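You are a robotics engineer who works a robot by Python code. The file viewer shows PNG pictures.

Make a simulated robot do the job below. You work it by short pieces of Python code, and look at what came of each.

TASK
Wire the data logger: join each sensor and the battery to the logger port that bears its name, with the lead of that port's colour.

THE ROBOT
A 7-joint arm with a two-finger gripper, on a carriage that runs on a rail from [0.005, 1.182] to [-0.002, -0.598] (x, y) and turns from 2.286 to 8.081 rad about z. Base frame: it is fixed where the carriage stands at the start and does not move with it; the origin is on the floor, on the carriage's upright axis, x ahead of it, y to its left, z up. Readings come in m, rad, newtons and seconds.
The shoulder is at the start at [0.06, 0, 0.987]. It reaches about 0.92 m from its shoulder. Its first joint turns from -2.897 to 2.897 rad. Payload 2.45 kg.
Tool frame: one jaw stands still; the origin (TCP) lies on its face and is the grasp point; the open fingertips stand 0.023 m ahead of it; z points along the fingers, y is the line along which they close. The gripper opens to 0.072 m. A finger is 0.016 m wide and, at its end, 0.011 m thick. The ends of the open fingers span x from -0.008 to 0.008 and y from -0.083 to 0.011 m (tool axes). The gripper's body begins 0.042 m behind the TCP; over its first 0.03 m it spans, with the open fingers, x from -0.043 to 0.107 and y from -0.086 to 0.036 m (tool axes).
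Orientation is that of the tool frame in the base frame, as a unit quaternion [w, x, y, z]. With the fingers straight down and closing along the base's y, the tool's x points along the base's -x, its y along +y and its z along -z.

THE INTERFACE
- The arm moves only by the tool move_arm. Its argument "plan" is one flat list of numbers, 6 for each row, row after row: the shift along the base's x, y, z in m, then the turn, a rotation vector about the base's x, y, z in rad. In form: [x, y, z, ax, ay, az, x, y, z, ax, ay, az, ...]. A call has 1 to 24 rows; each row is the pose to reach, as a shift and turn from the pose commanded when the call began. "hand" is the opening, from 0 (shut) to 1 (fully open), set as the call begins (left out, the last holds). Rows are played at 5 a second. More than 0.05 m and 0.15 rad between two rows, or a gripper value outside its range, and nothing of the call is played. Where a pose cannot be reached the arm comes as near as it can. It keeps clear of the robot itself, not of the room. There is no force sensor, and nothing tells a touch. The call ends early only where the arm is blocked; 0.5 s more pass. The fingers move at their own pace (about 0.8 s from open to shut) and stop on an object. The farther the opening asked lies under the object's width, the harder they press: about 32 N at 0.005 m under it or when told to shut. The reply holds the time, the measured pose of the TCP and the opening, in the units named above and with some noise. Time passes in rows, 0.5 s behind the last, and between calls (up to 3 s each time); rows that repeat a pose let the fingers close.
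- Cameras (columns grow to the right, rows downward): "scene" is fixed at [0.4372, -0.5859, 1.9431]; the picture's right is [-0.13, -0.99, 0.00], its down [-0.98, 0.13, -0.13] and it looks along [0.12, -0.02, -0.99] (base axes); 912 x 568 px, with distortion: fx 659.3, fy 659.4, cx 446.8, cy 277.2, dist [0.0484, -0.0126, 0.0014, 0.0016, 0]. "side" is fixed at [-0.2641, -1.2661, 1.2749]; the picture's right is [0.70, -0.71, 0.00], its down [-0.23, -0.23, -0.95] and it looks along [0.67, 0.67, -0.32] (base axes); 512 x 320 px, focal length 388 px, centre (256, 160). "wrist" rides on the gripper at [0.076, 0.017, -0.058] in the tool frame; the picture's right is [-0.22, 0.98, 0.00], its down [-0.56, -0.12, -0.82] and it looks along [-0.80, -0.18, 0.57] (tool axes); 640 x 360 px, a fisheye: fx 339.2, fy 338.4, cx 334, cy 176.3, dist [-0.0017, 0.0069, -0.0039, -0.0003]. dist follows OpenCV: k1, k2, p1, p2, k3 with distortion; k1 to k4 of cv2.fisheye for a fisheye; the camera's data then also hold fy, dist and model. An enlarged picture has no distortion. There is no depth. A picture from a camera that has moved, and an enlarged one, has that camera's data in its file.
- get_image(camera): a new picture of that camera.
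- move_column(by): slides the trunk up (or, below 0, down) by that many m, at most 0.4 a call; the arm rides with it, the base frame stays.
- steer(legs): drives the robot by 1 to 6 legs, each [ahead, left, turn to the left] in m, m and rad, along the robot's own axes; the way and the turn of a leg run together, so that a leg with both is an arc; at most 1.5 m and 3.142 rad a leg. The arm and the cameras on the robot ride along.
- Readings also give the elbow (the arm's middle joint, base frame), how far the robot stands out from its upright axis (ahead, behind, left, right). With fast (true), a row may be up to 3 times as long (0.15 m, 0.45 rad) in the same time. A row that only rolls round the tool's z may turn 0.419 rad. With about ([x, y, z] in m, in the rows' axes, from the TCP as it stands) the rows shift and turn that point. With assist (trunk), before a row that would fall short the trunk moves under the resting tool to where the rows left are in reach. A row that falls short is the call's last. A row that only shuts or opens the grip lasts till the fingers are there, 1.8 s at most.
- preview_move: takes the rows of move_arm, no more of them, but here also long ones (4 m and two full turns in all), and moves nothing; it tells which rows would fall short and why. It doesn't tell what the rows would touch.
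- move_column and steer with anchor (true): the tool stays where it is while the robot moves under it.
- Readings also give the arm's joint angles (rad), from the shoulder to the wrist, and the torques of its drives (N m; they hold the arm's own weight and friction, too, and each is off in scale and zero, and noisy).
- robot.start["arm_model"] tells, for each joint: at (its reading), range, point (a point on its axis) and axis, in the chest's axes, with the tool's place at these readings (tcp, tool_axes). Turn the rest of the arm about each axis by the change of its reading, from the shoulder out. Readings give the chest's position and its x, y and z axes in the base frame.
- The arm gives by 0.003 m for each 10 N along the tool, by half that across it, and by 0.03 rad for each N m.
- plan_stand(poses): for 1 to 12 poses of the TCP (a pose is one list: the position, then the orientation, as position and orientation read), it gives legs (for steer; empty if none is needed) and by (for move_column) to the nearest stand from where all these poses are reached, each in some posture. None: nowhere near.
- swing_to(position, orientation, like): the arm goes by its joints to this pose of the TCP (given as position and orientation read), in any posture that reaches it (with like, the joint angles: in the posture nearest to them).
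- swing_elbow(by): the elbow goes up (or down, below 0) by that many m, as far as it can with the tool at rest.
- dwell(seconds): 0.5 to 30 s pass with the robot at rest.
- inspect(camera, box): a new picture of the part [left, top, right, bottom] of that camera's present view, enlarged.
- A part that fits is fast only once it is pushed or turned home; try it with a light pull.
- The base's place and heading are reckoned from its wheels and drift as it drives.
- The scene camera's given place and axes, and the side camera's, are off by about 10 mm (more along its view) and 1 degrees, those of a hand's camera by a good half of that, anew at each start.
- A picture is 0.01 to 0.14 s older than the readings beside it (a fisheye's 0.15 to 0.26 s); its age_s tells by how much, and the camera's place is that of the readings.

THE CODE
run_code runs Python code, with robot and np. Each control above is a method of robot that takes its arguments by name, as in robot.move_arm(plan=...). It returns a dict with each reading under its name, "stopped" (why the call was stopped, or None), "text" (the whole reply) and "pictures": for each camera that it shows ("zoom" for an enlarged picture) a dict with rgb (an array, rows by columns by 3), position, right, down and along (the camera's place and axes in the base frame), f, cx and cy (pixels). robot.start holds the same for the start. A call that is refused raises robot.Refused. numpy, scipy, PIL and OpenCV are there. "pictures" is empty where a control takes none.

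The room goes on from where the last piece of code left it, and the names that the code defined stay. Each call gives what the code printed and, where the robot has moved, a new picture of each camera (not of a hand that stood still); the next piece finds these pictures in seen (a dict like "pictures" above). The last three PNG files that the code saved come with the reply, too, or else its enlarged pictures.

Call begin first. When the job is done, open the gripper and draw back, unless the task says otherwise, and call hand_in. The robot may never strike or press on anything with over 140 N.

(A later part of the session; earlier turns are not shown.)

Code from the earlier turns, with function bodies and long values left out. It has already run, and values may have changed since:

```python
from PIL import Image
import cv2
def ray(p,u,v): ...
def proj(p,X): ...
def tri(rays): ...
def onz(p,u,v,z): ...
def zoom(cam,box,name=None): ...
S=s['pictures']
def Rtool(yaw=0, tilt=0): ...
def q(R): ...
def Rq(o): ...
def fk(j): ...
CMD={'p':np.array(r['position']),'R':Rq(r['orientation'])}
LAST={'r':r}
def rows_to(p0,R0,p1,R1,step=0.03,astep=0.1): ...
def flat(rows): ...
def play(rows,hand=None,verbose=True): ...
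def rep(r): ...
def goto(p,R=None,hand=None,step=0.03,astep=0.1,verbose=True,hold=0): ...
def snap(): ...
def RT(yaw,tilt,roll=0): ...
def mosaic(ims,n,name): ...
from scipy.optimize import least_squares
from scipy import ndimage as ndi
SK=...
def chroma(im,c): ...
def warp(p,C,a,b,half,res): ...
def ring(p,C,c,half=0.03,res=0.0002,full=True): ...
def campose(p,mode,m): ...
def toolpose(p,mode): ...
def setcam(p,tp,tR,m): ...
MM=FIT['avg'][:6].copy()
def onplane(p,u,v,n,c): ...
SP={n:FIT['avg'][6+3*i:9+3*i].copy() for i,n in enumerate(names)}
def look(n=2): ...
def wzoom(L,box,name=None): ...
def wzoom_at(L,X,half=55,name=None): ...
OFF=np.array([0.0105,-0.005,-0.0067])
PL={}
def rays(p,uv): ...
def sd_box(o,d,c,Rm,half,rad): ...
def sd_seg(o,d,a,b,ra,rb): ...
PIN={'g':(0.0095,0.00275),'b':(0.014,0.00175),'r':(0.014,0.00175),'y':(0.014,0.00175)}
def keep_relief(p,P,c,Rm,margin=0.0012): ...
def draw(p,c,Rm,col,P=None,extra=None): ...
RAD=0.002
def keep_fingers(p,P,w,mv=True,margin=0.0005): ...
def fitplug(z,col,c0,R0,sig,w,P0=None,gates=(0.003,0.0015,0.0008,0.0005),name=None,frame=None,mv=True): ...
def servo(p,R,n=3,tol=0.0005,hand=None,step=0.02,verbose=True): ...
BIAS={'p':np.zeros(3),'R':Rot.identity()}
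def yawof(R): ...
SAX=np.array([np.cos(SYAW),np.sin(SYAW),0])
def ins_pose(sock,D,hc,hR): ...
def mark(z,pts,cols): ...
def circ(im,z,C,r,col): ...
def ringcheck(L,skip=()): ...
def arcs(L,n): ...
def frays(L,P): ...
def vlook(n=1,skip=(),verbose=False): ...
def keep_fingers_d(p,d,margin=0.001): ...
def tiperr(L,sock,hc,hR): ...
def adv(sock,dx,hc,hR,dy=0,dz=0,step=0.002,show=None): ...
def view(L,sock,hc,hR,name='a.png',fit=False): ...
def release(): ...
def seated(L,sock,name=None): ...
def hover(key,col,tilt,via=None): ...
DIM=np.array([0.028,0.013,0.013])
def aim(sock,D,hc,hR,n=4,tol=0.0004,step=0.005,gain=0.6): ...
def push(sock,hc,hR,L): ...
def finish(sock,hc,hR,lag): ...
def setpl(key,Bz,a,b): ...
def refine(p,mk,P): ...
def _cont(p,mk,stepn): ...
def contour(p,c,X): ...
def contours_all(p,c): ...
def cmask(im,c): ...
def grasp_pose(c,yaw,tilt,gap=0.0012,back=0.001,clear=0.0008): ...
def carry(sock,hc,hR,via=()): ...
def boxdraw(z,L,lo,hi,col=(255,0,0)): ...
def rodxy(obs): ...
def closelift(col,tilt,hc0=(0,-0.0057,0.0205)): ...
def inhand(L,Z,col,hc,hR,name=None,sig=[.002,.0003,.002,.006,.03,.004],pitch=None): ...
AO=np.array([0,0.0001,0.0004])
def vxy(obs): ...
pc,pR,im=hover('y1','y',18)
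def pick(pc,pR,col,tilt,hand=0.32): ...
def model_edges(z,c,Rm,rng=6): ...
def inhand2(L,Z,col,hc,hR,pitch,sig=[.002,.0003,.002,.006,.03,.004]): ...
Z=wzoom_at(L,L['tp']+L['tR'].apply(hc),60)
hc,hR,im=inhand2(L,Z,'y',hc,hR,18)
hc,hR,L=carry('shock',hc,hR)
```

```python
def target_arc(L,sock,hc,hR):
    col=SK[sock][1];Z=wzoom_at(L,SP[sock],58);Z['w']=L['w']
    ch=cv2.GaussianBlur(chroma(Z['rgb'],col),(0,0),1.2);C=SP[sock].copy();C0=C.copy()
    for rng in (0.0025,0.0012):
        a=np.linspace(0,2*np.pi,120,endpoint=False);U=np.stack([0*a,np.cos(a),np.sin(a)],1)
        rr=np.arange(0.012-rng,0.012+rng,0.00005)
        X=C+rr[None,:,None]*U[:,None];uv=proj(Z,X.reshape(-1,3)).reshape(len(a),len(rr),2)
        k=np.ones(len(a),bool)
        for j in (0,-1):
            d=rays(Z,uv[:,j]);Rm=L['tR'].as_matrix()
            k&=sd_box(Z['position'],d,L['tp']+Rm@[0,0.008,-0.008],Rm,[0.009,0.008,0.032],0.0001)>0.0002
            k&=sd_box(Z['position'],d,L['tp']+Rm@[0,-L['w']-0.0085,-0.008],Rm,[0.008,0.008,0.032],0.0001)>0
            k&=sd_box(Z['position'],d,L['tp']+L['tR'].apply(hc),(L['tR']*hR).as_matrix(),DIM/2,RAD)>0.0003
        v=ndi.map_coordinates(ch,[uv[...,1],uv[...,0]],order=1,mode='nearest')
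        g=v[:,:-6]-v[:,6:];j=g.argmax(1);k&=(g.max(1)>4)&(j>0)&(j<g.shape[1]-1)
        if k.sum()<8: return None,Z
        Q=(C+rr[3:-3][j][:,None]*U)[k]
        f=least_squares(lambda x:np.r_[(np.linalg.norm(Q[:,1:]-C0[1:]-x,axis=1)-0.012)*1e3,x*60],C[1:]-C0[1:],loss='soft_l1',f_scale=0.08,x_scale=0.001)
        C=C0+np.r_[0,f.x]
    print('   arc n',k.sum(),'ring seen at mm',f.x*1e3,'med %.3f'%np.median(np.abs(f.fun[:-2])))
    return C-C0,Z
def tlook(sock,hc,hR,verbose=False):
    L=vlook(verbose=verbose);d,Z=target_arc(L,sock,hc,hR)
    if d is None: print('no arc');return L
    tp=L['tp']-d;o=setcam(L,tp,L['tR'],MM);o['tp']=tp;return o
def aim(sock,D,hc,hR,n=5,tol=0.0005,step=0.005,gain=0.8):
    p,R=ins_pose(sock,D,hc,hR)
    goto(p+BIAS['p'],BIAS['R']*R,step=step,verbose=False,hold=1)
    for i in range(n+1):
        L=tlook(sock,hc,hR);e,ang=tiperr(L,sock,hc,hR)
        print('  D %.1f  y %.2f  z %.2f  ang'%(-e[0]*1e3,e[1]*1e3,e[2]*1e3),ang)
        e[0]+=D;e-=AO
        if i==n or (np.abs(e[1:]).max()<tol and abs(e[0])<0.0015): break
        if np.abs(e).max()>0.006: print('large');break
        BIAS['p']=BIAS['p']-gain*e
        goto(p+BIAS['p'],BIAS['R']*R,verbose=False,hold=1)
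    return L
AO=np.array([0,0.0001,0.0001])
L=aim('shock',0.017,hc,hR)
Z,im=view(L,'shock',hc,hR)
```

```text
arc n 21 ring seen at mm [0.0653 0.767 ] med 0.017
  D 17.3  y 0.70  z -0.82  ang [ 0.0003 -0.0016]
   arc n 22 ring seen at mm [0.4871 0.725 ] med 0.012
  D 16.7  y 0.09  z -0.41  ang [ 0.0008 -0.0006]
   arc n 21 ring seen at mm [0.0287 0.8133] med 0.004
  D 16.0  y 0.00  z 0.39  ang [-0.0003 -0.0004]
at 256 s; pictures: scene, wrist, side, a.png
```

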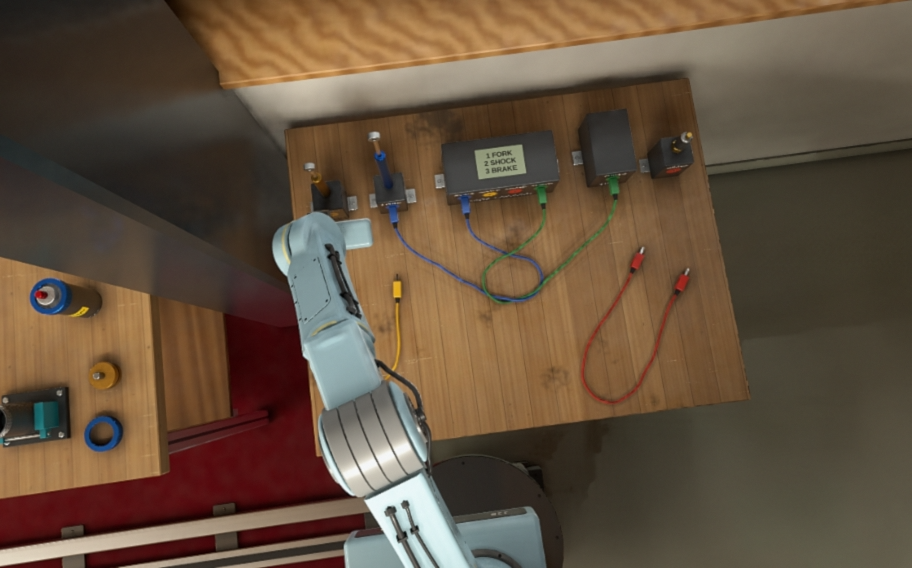

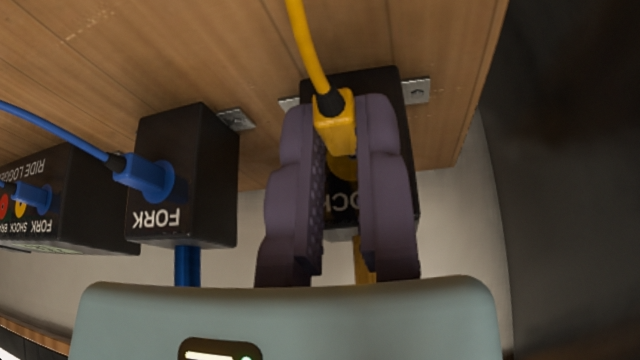

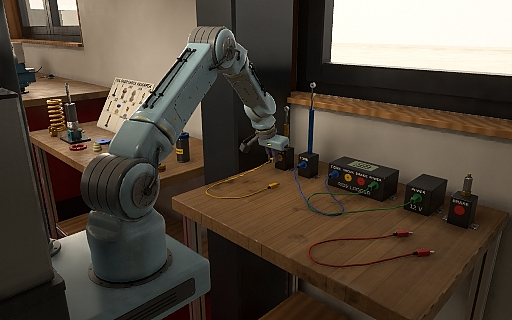

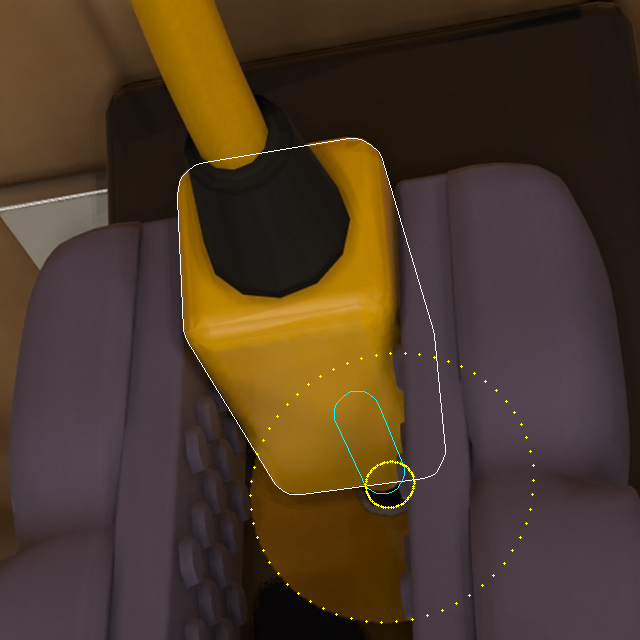

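```python
ok,L,lag=push('shock',hc,hR,L)
print(ok,lag)
if ok: finish('shock',hc,hR,lag)
else: view(L,'shock',hc,hR)
```

```text
cmdD 13.0  D 13.2  y -0.95  z 2.05  ang [ 0.0016 -0.0028] w 0.0114 tq [1.41, -29.28, 0.28, -6.69, -0.3, -0.45, -0.05]
  cmdD 9.0  D 10.4  y 0.16  z 1.44  ang [ 0.0059 -0.0035] w 0.0114 tq [2.63, -29.96, -0.91, -7.84, -0.47, -0.52, 0.07]
  cmdD 5.0  D 6.2  y -0.50  z 0.23  ang [ 0.0032 -0.0077] w 0.0114 tq [2.58, -31.19, -0.81, -8.92, -0.51, -0.88, 0.14]
  cmdD 1.0  D 4.9  y -0.10  z 1.03  ang [ 0.003  -0.0109] w 0.0114 tq [3.13, -31.18, -2.01, -10.18, -0.68, -1.36, -0.06]
  cmdD -1.0  D 1.7  y -0.28  z 0.20  ang [ 0.0021 -0.0119] w 0.0114 tq [3.39, -32.13, -2.16, -9.96, -0.71, -1.48, 0.06]
  cmdD -3.0  D 0.5  y -0.10  z 0.36  ang [-0.0004 -0.0113] w 0.0114 tq [2.59, -31.81, -1.3, -10.74, -0.62, -1.54, -0.02]
  cmdD -5.0  D -0.1  y -0.63  z -0.04  ang [ 0.0006 -0.0138] w 0.0114 tq [4.46, -32.48, -1.82, -11.31, -0.8, -1.94, -0.04]
  cmdD -7.0  D -0.0  y -0.48  z 0.16  ang [-0.0027 -0.0185] w 0.0114 tq [3.69, -32.36, -2.29, -14.25, -0.98, -2.78, -0.14]
True 0.007931346102122623
  cmdD 0.9  D -0.1  y 0.21  z 0.11  ang [0.0048 0.0005] w 0.0114 tq [1.44, -28.93, -0.69, -5.76, -0.33, 0.13, 0.11]
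  cmdD 2.9  D 0.2  y -0.10  z 1.12  ang [0.0082 0.0057] w 0.0114 tq [2.46, -29.35, -0.37, -4.6, -0.24, 0.86, 0.28]
  cmdD 0.4  D -0.2  y -0.14  z 0.80  ang [ 0.0047 -0.0026] w 0.0114 tq [2.37, -30.28, -0.94, -7.35, -0.38, -0.22, 0.05]
t 271.9 pos [ 0.6915 -0.417   0.8991] err mm [-1.5042  0.3716  0.0135] rot [ 0.0008 -0.0013  0.0026] w 0.0217 j [-0.283, 0.824, 0.026, 1.386, -0.375, 0.75, 0.234]
   rings [('Lshock', 27)] corr mm [-0.1035 -0.0257 -0.0988] [ 0.0002  0.     -0.0002] med 0.049
fit n 89 med mm 0.011 dx mm [ 0.1685 -0.5483  0.4693] rot [0.023  0.0043 0.0182]
at 272 s; pictures: scene, wrist, side, a.png, b.png
```

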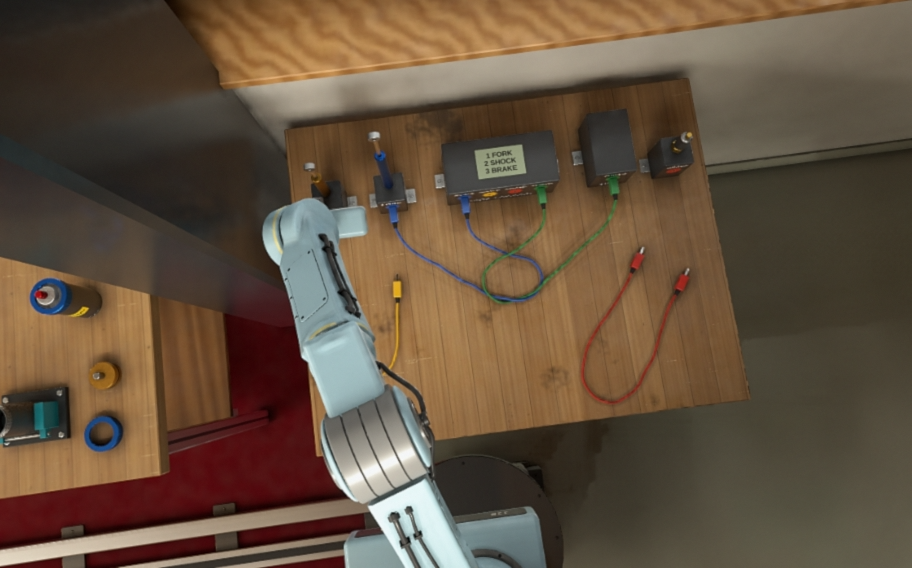

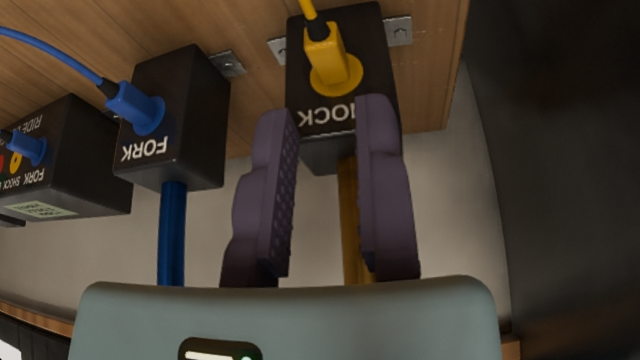

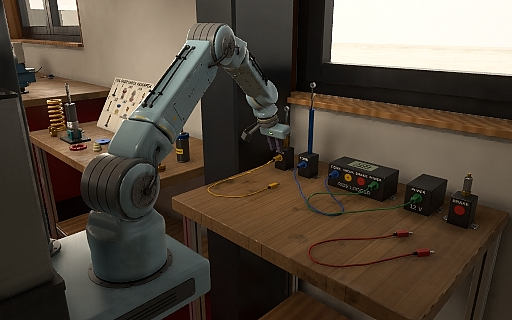

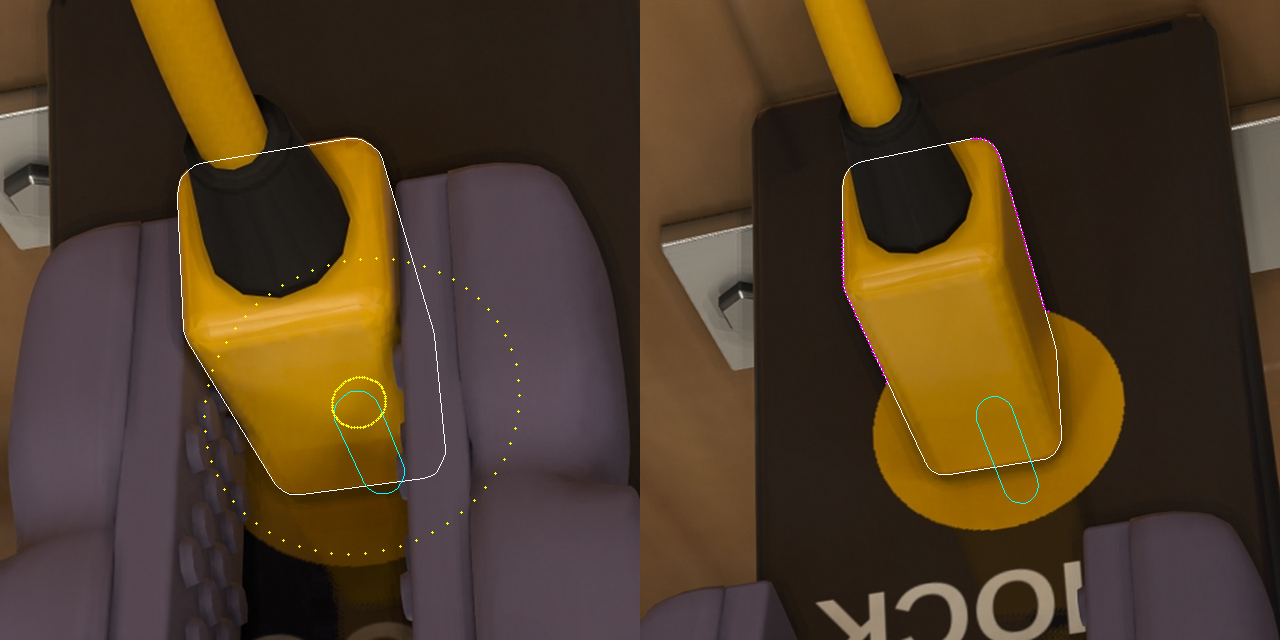

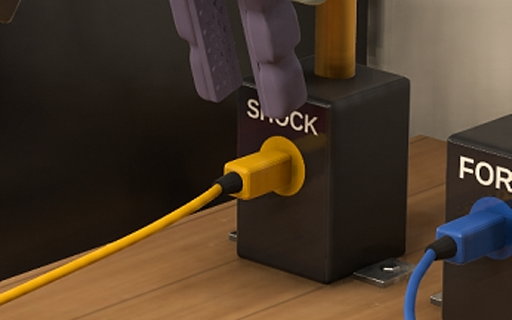

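```python
PL['y2']=(PL['y2'][0]+[0,0.003,0],PL['y2'][1])
pc,pR,im0=hover('y2','y',15,via=[[0.63,-0.43,0.91]])
hc,hR,im=pick(pc,pR,'y',15);Image.fromarray(np.hstack([im0,im])).save('a.png')
```

```text
fit n 148 med mm 0.017 dx mm [-0.7493 -0.9338 -0.3144] rot [-0.0037  0.0068  0.0413]
plug [ 0.5803 -0.5194  0.8062] yaw -0.11038363058605304
fit n 154 med mm 0.015 dx mm [-0.1315 -0.2015 -0.3668] rot [-0.0046  0.003  -0.0004]
  servo err mm [ 0.3933 -0.736   0.1485] [ 0.0054 -0.0025  0.0009]
fit n 91 med mm 0.023 dx mm [-0.0227  0.5767 -0.4496] rot [-0.0004  0.0009 -0.0028]
before closing [-0.8388 -9.1976 20.8393]
t 285.2 pos [ 0.576  -0.5092  0.8654] err mm [-0.6105 -0.3067  0.2496] rot [-0.0024 -0.0002 -0.002 ] w 0.0117 j [-0.218, 0.635, -0.035, 1.927, -0.284, 0.391, 0.37]
fit n 64 med mm 0.021 dx mm [-0.6842  0.0782 -0.0933] rot [-0.0001 -0.0003  0.0002]
in hand c mm [-1.523  -5.6718 20.746 ] pitch deg 14.98 side -0.01 tip [-28.5709  -5.6763  27.9856] w 0.0117
at 286 s; pictures: scene, wrist, side, a.png
```

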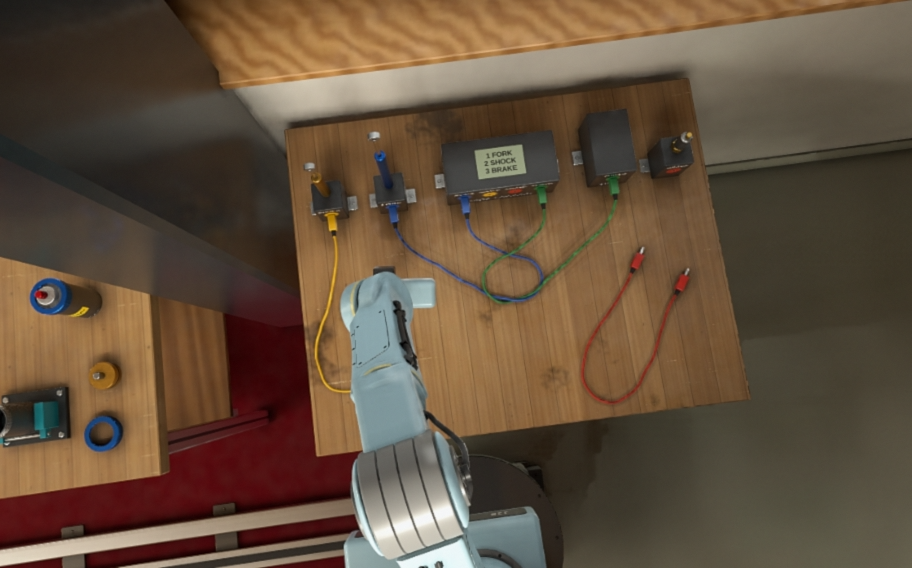

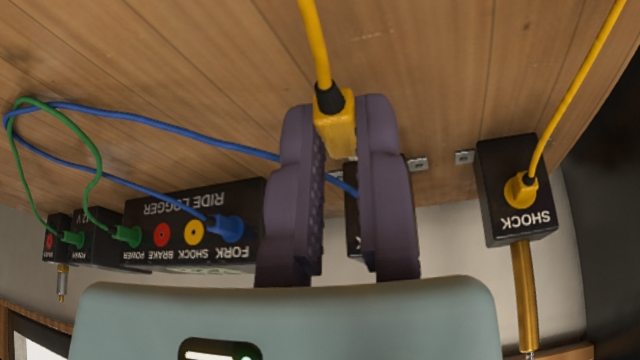

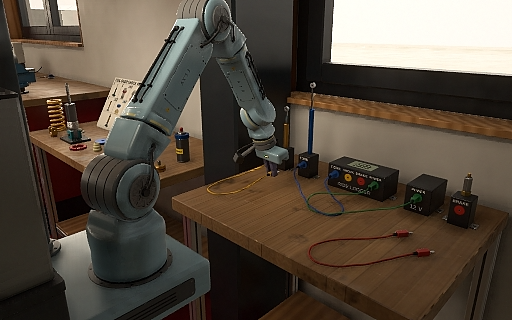

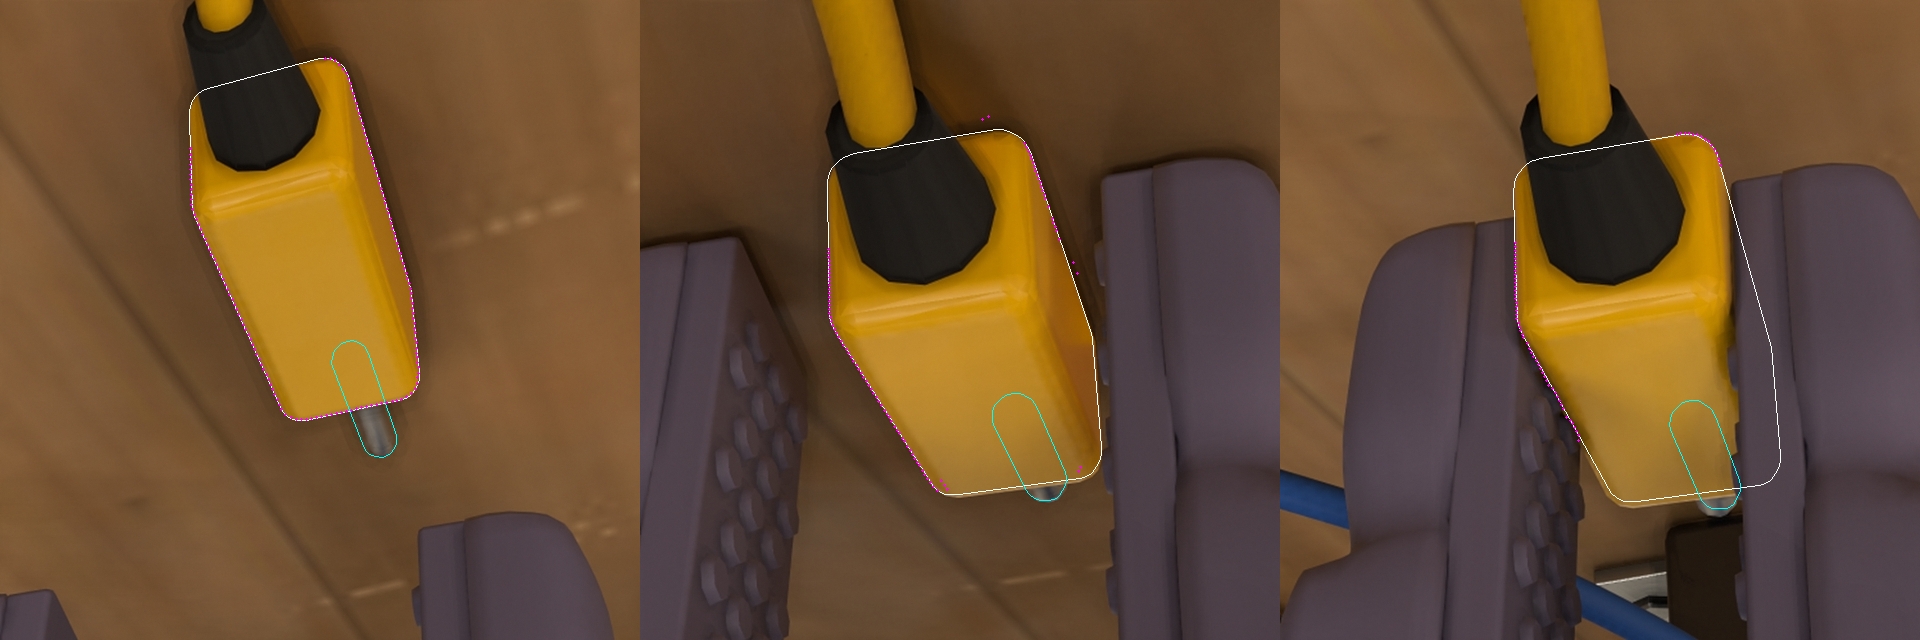

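```python
goto([0.57,-0.60,0.885],RT(-0.1,15),step=0.012,verbose=False)
goto([0.62,-0.69,0.885],RT(0,15),step=0.012,astep=0.06)
L=look(1);Z=wzoom_at(L,L['tp']+L['tR'].apply(hc),60)
hc,hR,im=inhand2(L,Z,'y',hc,hR,15);Image.fromarray(im).save('b.png')
hc,hR,L=carry('Lshock',hc,hR)
zoom('side',[310,150,400,225],'c.png');
```

```text
t 289.9 pos [ 0.6198 -0.6891  0.8873] err mm [-0.2  0.9  2.3] rot [ 0.002  -0.003   0.0003] w 0.0117 j [0.325, 0.679, 0.204, 1.758, -0.314, 0.534, -0.169]
fit n 110 med mm 0.022 dx mm [-0.0914  0.0419 -0.1753] rot [ 0.0007 -0.0252  0.0016]
fit n 111 med mm 0.020 dx mm [ 0.0166  0.0447 -0.0178] rot [ 0.0006 -0.0252  0.0017]
in hand c mm [-1.5978 -5.7053 20.5529] pitch deg 13.56 side -0.10 tip [-28.8175  -5.7549  27.1171] w 0.0117
t 291.8 pos [ 0.6509 -0.6919  0.8674] err mm [-0.4721  1.3256  0.1344] rot [-0.0035 -0.0059  0.0007] w 0.0117 j [0.295, 0.771, 0.185, 1.621, -0.335, 0.609, -0.182]
   arc n 35 ring seen at mm [0.3382 0.4781] med 0.016
  D 24.9  y 0.12  z 0.41  ang [-0.0019  0.0036]
   arc n 22 ring seen at mm [0.4823 0.6172] med 0.011
  D 17.5  y 1.39  z 0.68  ang [-0.0021  0.0033]
   arc n 23 ring seen at mm [0.3652 0.5141] med 0.006
  D 16.4  y 0.23  z 0.09  ang [-0.0015  0.0046]
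tq [1.14, -28.65, 1.63, -6.91, -0.14, -0.26, 0.04]
at 296 s; pictures: scene, wrist, side, b.png, a.png, c.png
```

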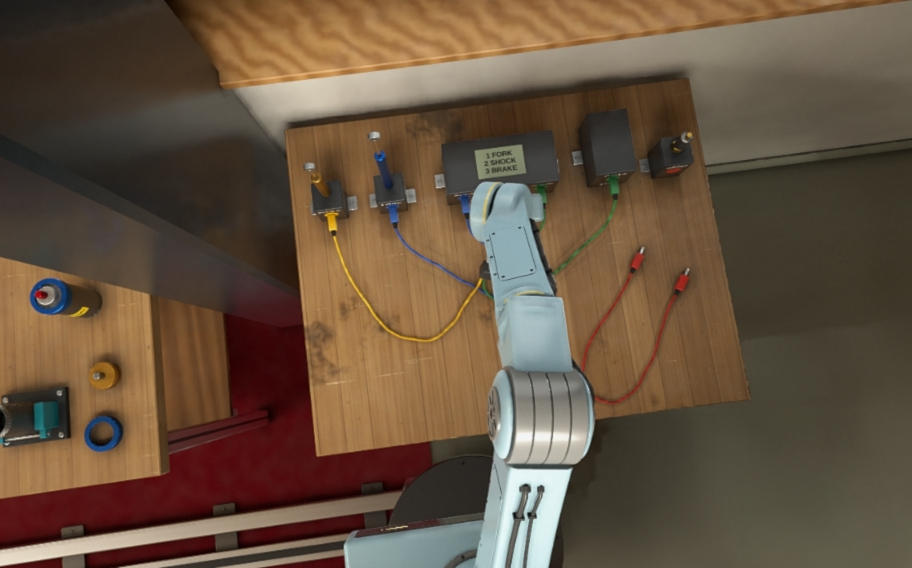

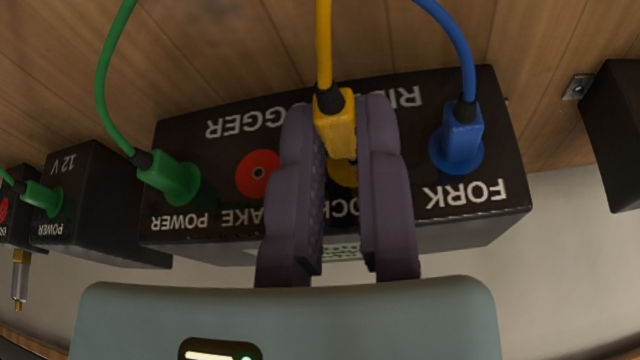

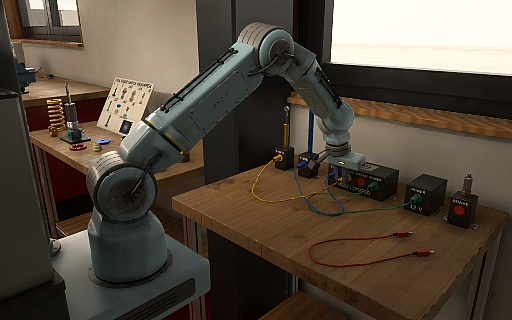

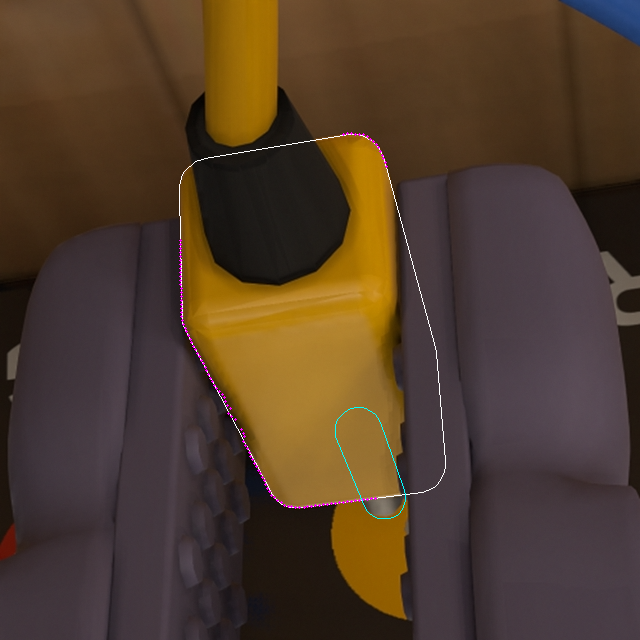

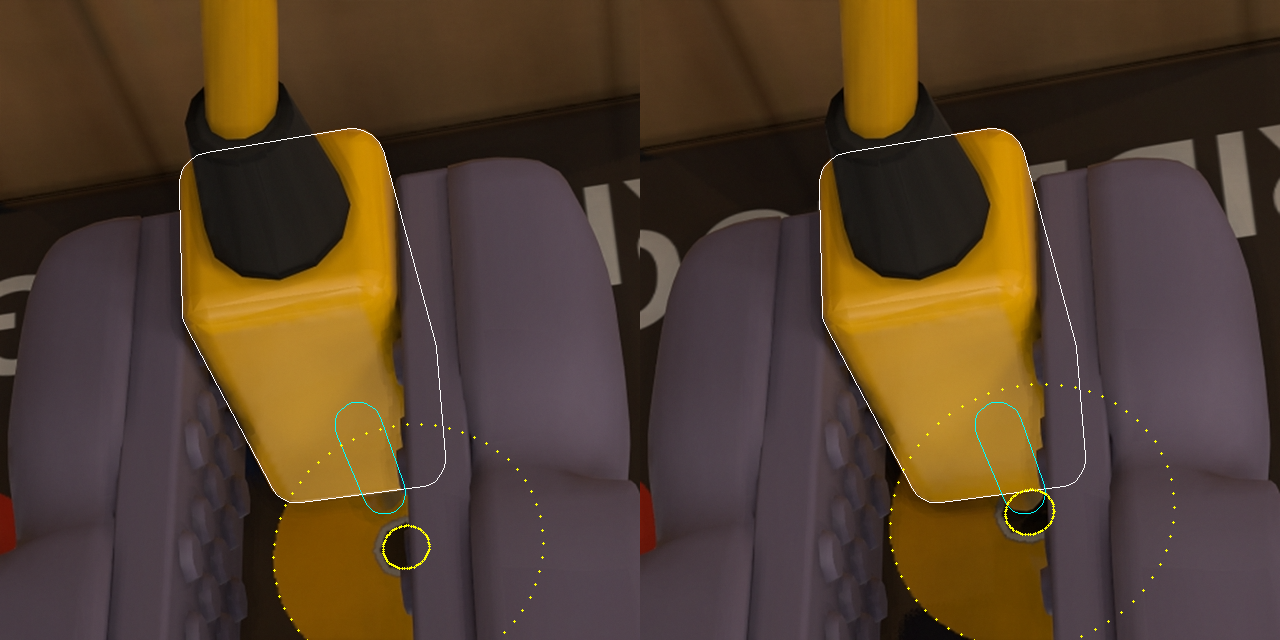

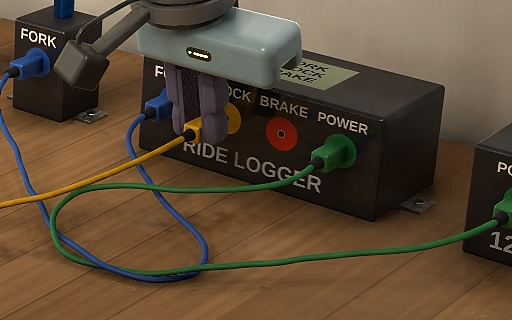

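```python
ok,L,lag=push('Lshock',hc,hR,L)
print(ok,lag)
if ok: finish('Lshock',hc,hR,lag)
else: view(L,'Lshock',hc,hR)
```

```text
cmdD 13.0  D 11.9  y -0.13  z -0.18  ang [-0.002   0.0039] w 0.0117 tq [0.73, -28.51, 1.82, -6.33, -0.13, -0.29, 0.01]
  cmdD 9.0  D 8.9  y 0.32  z 0.21  ang [-0.0033  0.0034] w 0.0117 tq [0.78, -27.44, 1.56, -7.77, -0.14, -0.71, -0.01]
  cmdD 5.0  D 5.8  y 0.27  z 0.20  ang [-0.0025  0.0033] w 0.0117 tq [0.37, -27.64, 2.04, -7.47, -0.13, -0.74, -0.03]
  cmdD 1.0  D 4.0  y 0.36  z 0.24  ang [-0.0039 -0.0044] w 0.0117 tq [0.37, -30.04, 2.35, -10.09, -0.22, -1.67, -0.06]
  cmdD -1.0  D 1.5  y 0.29  z 0.12  ang [-0.0021 -0.0016] w 0.0117 tq [0.91, -29.06, 1.96, -9.19, -0.16, -1.45, 0.02]
  cmdD -3.0  D -0.1  y 0.32  z 0.21  ang [ 0.0006 -0.0013] w 0.0117 tq [1.53, -28.78, 1.03, -9.34, -0.3, -1.41, 0.04]
  cmdD -5.0  D -0.9  y 0.12  z -0.01  ang [-0.0036 -0.0051] w 0.0117 tq [0.74, -28.7, 2.19, -11.58, -0.21, -2.14, 0.03]
  cmdD -7.0  D -1.0  y 0.00  z -0.18  ang [-0.0038 -0.0071] w 0.0117 tq [0.86, -29.4, 2.17, -12.27, -0.29, -2.53, 0.04]
True 0.006583088866236417
  cmdD -0.4  D -0.4  y 0.41  z 0.30  ang [-0.0005  0.0036] w 0.0117 tq [1.86, -27.01, 1.42, -7.21, -0.3, -0.71, 0.08]
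  cmdD 1.6  D -0.8  y 0.12  z 0.06  ang [0.0017 0.0075] w 0.0117 tq [2.11, -27.89, 0.14, -5.16, -0.31, 0.12, 0.09]
  cmdD -0.9  D -0.5  y 0.27  z 0.15  ang [-0.001   0.0025] w 0.0117 tq [0.97, -28.94, 1.36, -7.8, -0.22, -0.62, 0.12]
t 311.9 pos [ 0.6918 -0.6883  0.8958] err mm [-2.0438  1.2739 -1.7567] rot [ 0.0018 -0.007  -0.0041] w 0.0215 j [0.265, 0.813, 0.183, 1.422, -0.363, 0.794, -0.244]
   rings [('Lbrake', 39)] corr mm [-0.0482 -0.1841 -0.2098] [0. 0. 0.] med 0.044
fit n 87 med mm 0.012 dx mm [0.4771 0.1721 0.0924] rot [0.0007 0.0005 0.0056]
at 312 s; pictures: scene, wrist, side, a.png, b.png
```

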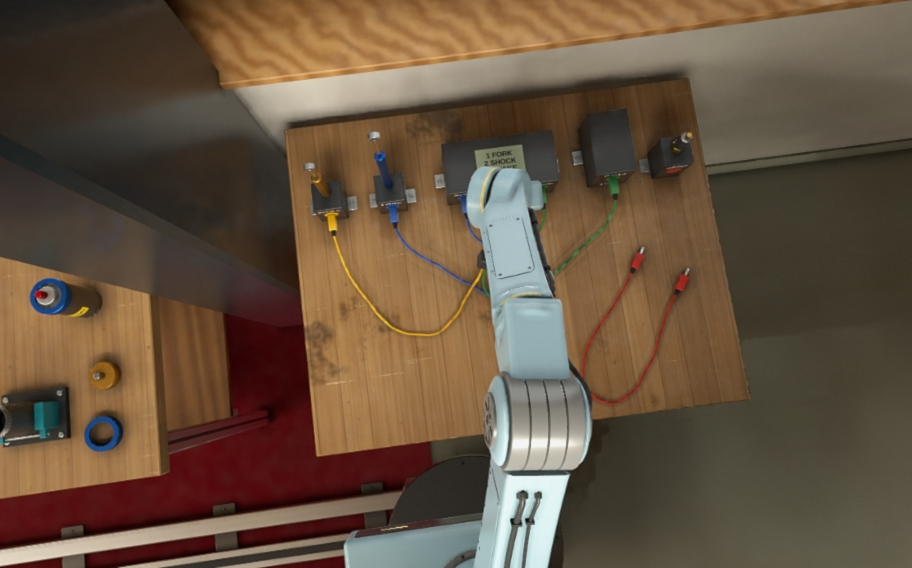

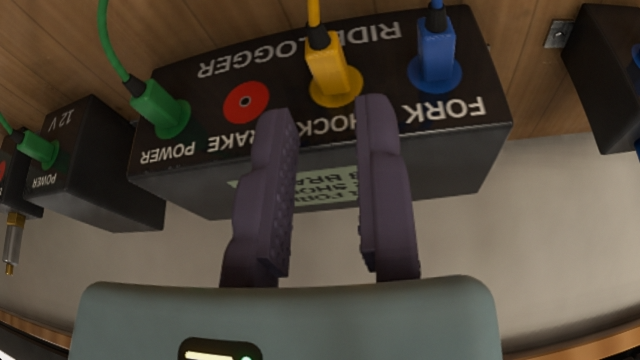

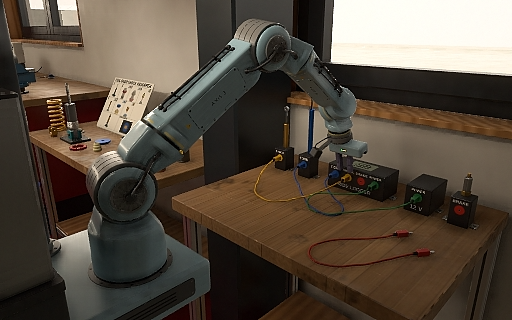

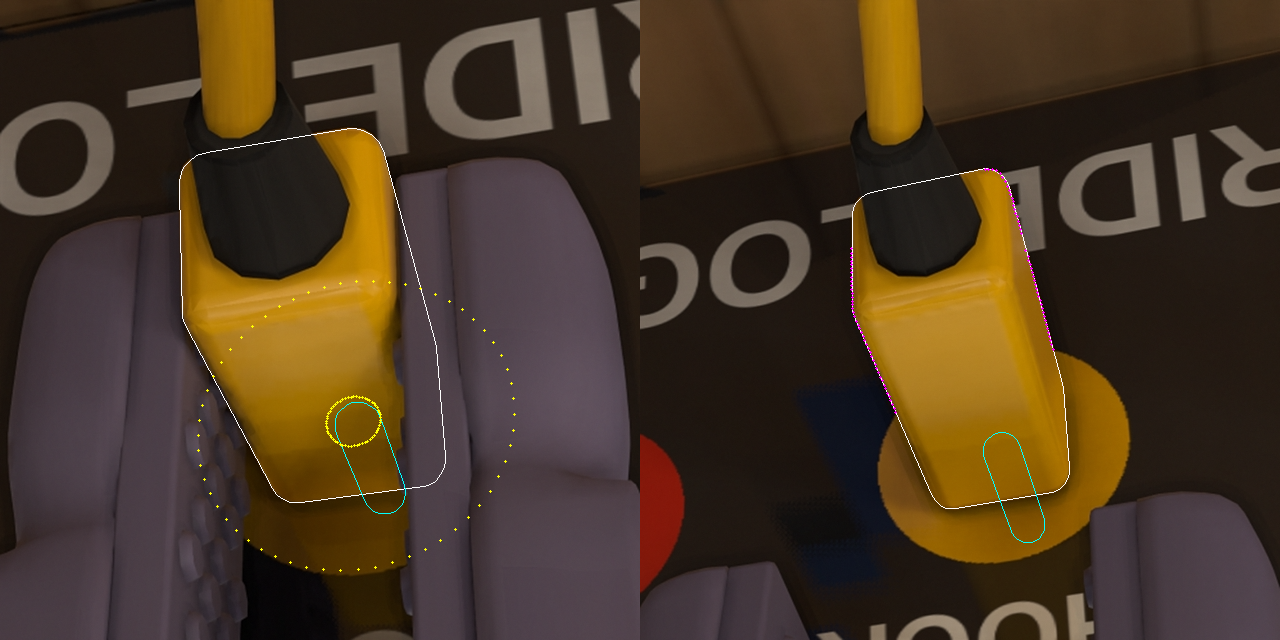

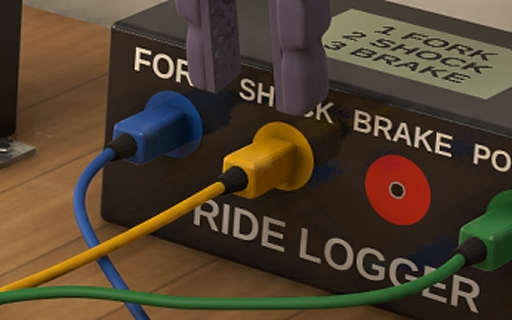

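```python
goto([0.63,-0.72,0.92],step=0.02,verbose=False)
goto([0.58,-0.92,0.92],RT(0,22),step=0.03)
for t in (18,20,22,24,26):
    h=np.array([-0.001,-0.0057,0.0205]);HR=RT(0,t).inv()
    p,R=ins_pose('brake',-0.009,h,HR);p2,_=ins_pose('brake',0.05,h,HR)
    print(t,p,robot.preview_move(plan=flat([(p2,R),(p,R),(p+[-0.012,0.004,0.035],R)]))['text'])
gp,gR=grasp_pose(np.r_[PL['r2'][0][:2],0.8065],PL['r2'][1],24)
print(robot.preview_move(plan=flat([(gp+[0,0,0.05],gR),(gp,gR)]))['text'])
```

```text
t 315.5 pos [ 0.5782 -0.9199  0.9251] err mm [-1.8  0.1  5.1] rot [ 0.0027  0.0017 -0.0035] w 0.0215 j [0.894, 0.726, 0.419, 1.593, -0.265, 0.639, -0.7]
18 [ 0.7025 -1.0099  0.8629] every row is in reach
20 [ 0.7018 -1.0099  0.8626] every row is in reach
22 [ 0.7011 -1.0099  0.8623] every row is in reach
24 [ 0.7005 -1.0099  0.862 ] every row is in reach
26 [ 0.6999 -1.0099  0.8617] every row is in reach
every row is in reach
at 315 s; pictures: scene, wrist, side
```

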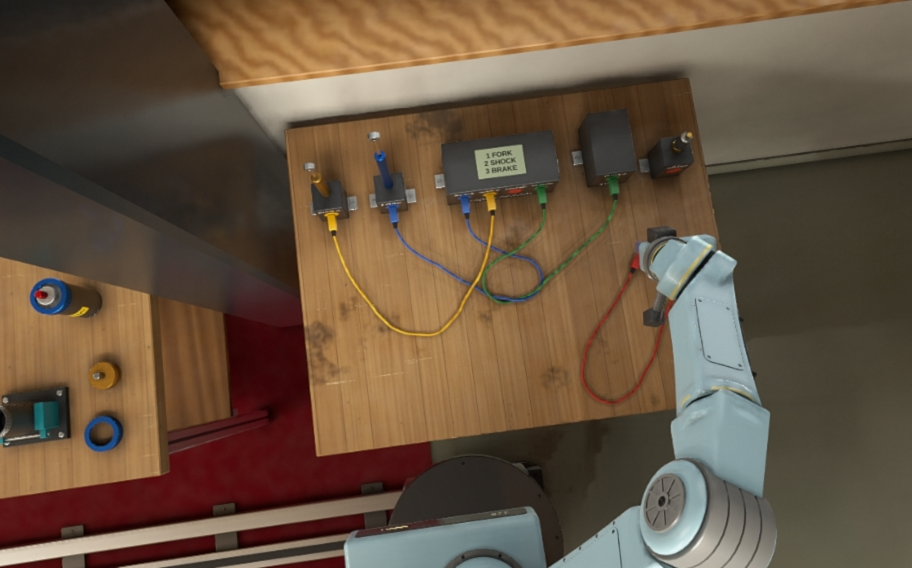

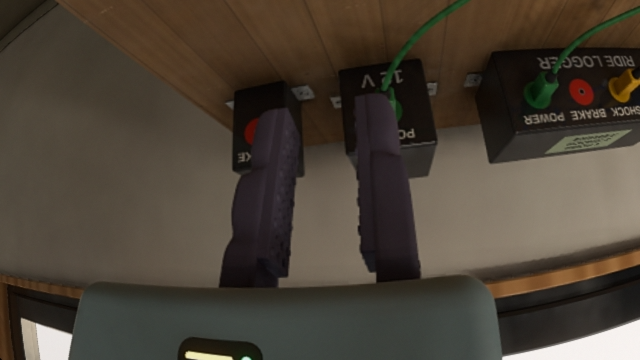

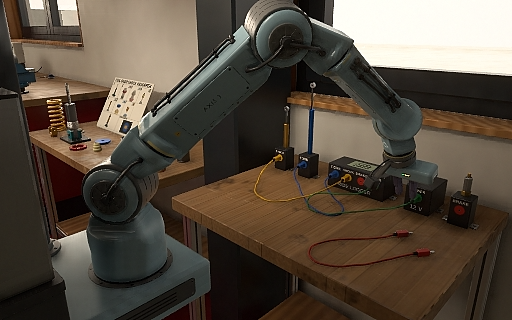

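```python
pc,pR,im0=hover('r2','r',23)
Image.fromarray(im0).save('a.png')
```

```text
fit n 143 med mm 0.010 dx mm [-2.6407 -2.4748 -0.1254] rot [-0.0012  0.0022 -0.0231]
plug [ 0.5259 -1.0082  0.8064] yaw -0.6074952501445432
at 319 s; pictures: scene, wrist, side, a.png
```

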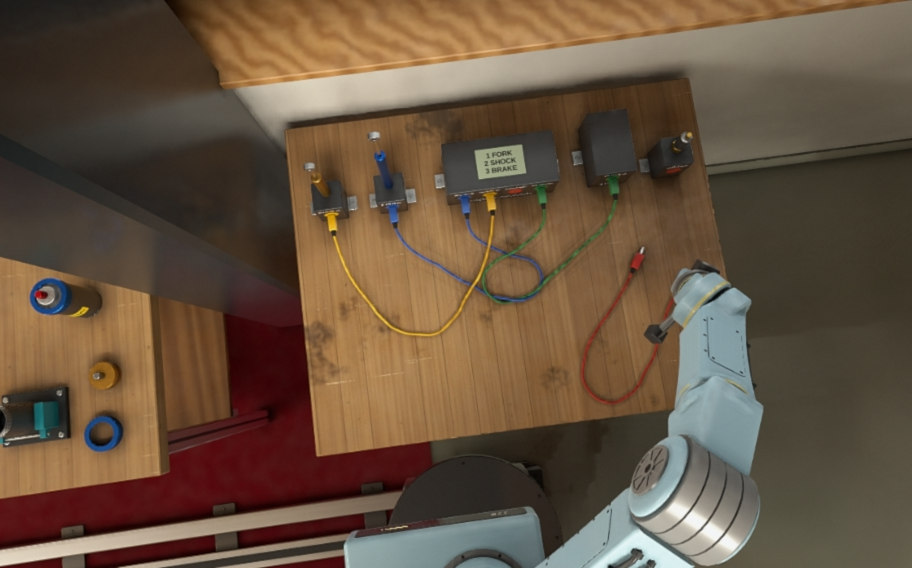

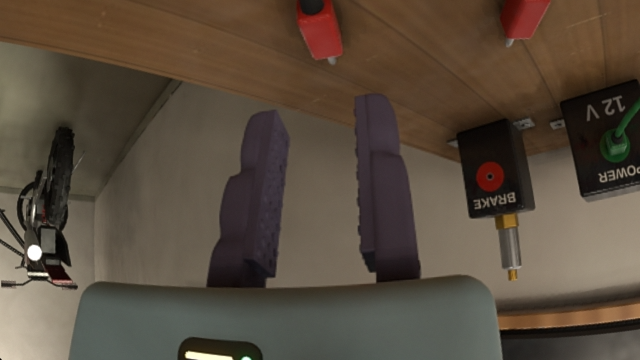

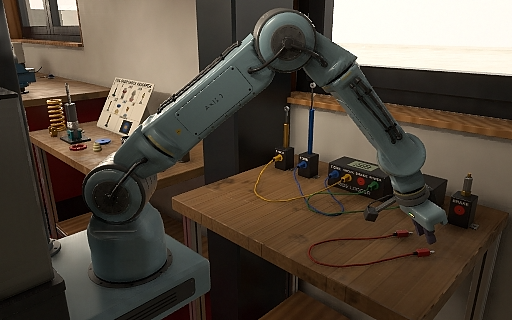

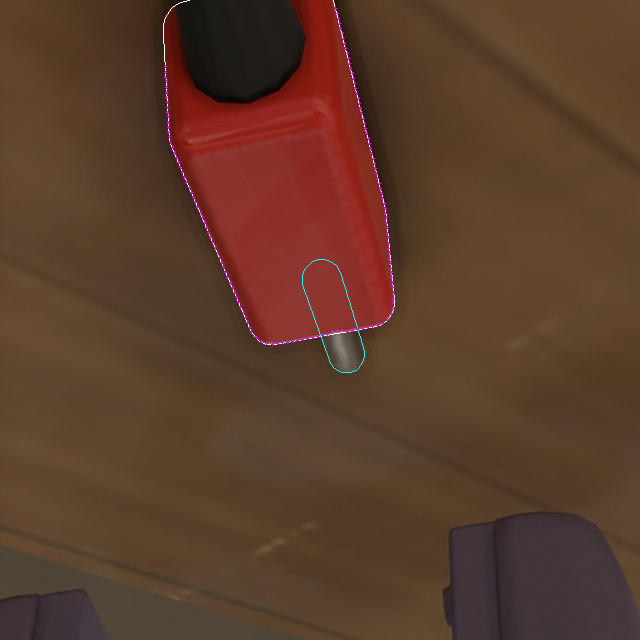

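```python
hc,hR,im=pick(pc,pR,'r',23)
if hc is not None:
    goto([0.60,-1.005,0.875],RT(0,23),step=0.012,astep=0.06)
    L=look(1);Z=wzoom_at(L,L['tp']+L['tR'].apply(hc),60)
    hc,hR,im2=inhand2(L,Z,'r',hc,hR,23);im=np.hstack([im,im2])
Image.fromarray(im).save('a.png')
```

```text
fit n 138 med mm 0.073 dx mm [ 0.2492  0.2763 -0.3588] rot [-0.0081  0.0428 -0.0034]
  servo err mm [-0.6233 -0.209  -0.6617] [-0.0008  0.0006  0.0016]
fit n 113 med mm 0.050 dx mm [-0.3262 -0.4946 -0.699 ] rot [-0.0012 -0.0027 -0.0001]
before closing [  0.9713 -10.2396  22.0893]
t 327.5 pos [ 0.5264 -0.9955  0.8631] err mm [-0.4303  0.6645 -0.4761] rot [-0.005  -0.0042 -0.0003] w 0.0117 j [0.771, 0.766, 0.077, 1.677, -0.115, 0.346, -0.176]
fit n 49 med mm 0.028 dx mm [-1.9702 -0.0449  0.0108] rot [ 0.0002  0.013  -0.0004]
in hand c mm [-0.9989 -5.7949 20.7108] pitch deg 23.75 side 0.02 tip [-26.6286  -5.7857  31.9856] w 0.0117
t 330.6 pos [ 0.5977 -1.0032  0.8756] err mm [-2.3  1.8  0.6] rot [-0.0031 -0.0012 -0.0047] w 0.0117 j [0.946, 0.942, 0.428, 1.323, -0.321, 0.714, -0.819]
fit n 97 med mm 0.019 dx mm [-0.1367 -0.0428  0.1559] rot [0.0003 0.0139 0.0001]
fit n 99 med mm 0.019 dx mm [ 0.0185 -0.0383 -0.0199] rot [0.0003 0.0146 0.0001]
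in hand c mm [-1.1171 -5.7883 20.8468] pitch deg 23.84 side -0.01 tip [-26.7282  -5.7948  32.1636] w 0.0117
at 331 s; pictures: scene, wrist, side, a.png
```

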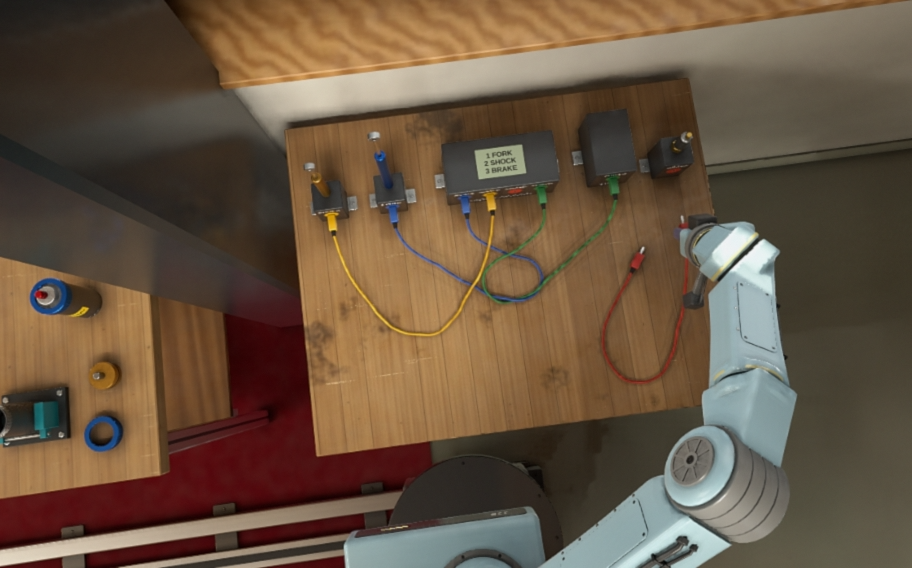

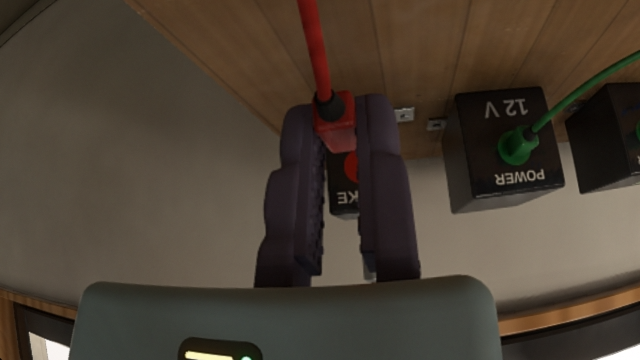

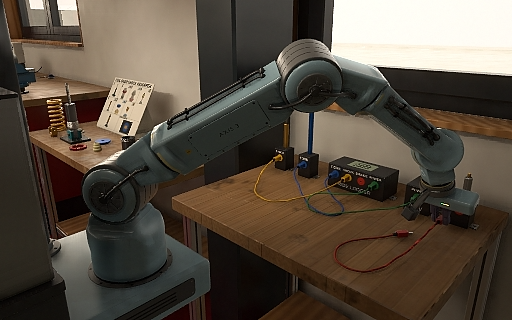

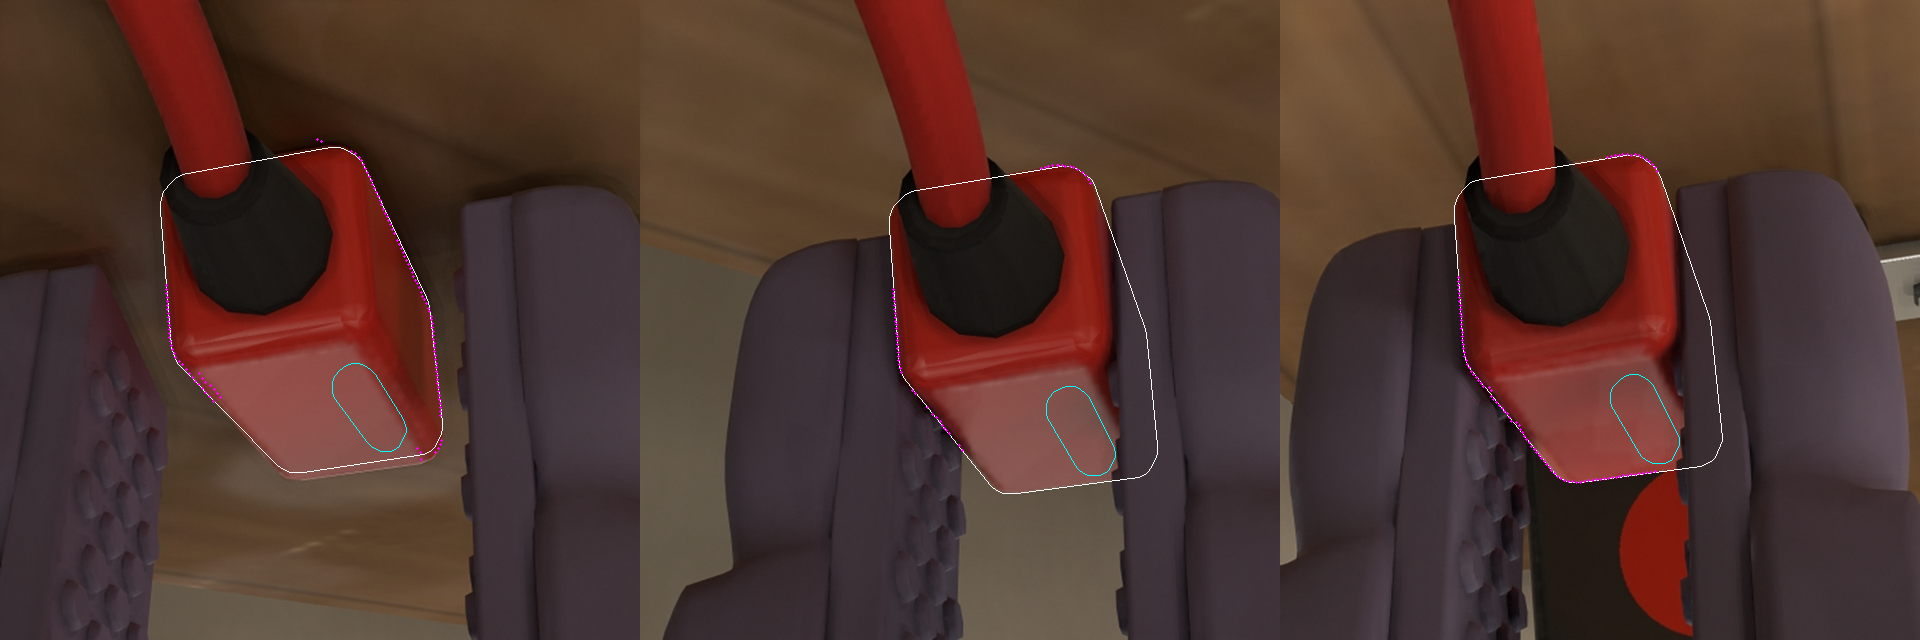

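```python
hc,hR,L=carry('brake',hc,hR)
print(LAST['r']['text'])
u,v=proj(S['side'],SP['brake']-OFF-SAX*0.01)[0];zoom('side',[u-45,v-45,u+45,v+25],'b.png');
```

```text
t 332.3 pos [ 0.6438 -1.0088  0.8664] err mm [-2.5054  0.6468  0.1015] rot [-0.0011 -0.0011  0.0016] w 0.0117 j [0.869, 1.04, 0.408, 1.126, -0.34, 0.796, -0.826]
   arc n 26 ring seen at mm [-0.1716  1.0078] med 0.003
  D 24.3  y 1.06  z -0.85  ang [0.0014 0.0029]
   arc n 26 ring seen at mm [0.0105 1.1536] med 0.003
  D 23.0  y -0.56  z 0.53  ang [-0.0015 -0.0006]
   arc n 21 ring seen at mm [0.1262 1.2787] med 0.005
  D 15.6  y 0.23  z 0.51  ang [-0.0007 -0.0015]
tq [1.09, -32.62, 3.21, -7.53, 0.1, -0.34, -0.05]
time: 336.4
position: [0.6755, -1.0095, 0.8647]
orientation: [0.206, 0.003, 0.979, 0.0]
gripper_width: 0.0117
joint angles: [0.803, 1.119, 0.387, 0.939, -0.367, 0.913, -0.845]
joint torques: [1.09, -32.62, 3.21, -7.53, 0.1, -0.34, -0.05]
elbow: [0.3329, -0.8556, 1.1314]
trunk travel left (down, up): [-0.47, 0.12]
robot x, y, heading: [-0.0024, -0.5944, 0.006]
stands out: [0.699, 0.228, 1.987, 0.493]
chest position: [-0.0033, -0.593, 0.9861]
chest axes: [[1.0, -0.0002, 0.0], [0.0002, 1.0, 0.0], [0.0, 0.0, 1.0]]
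at 336 s; pictures: scene, wrist, side, a.png, b.png
```

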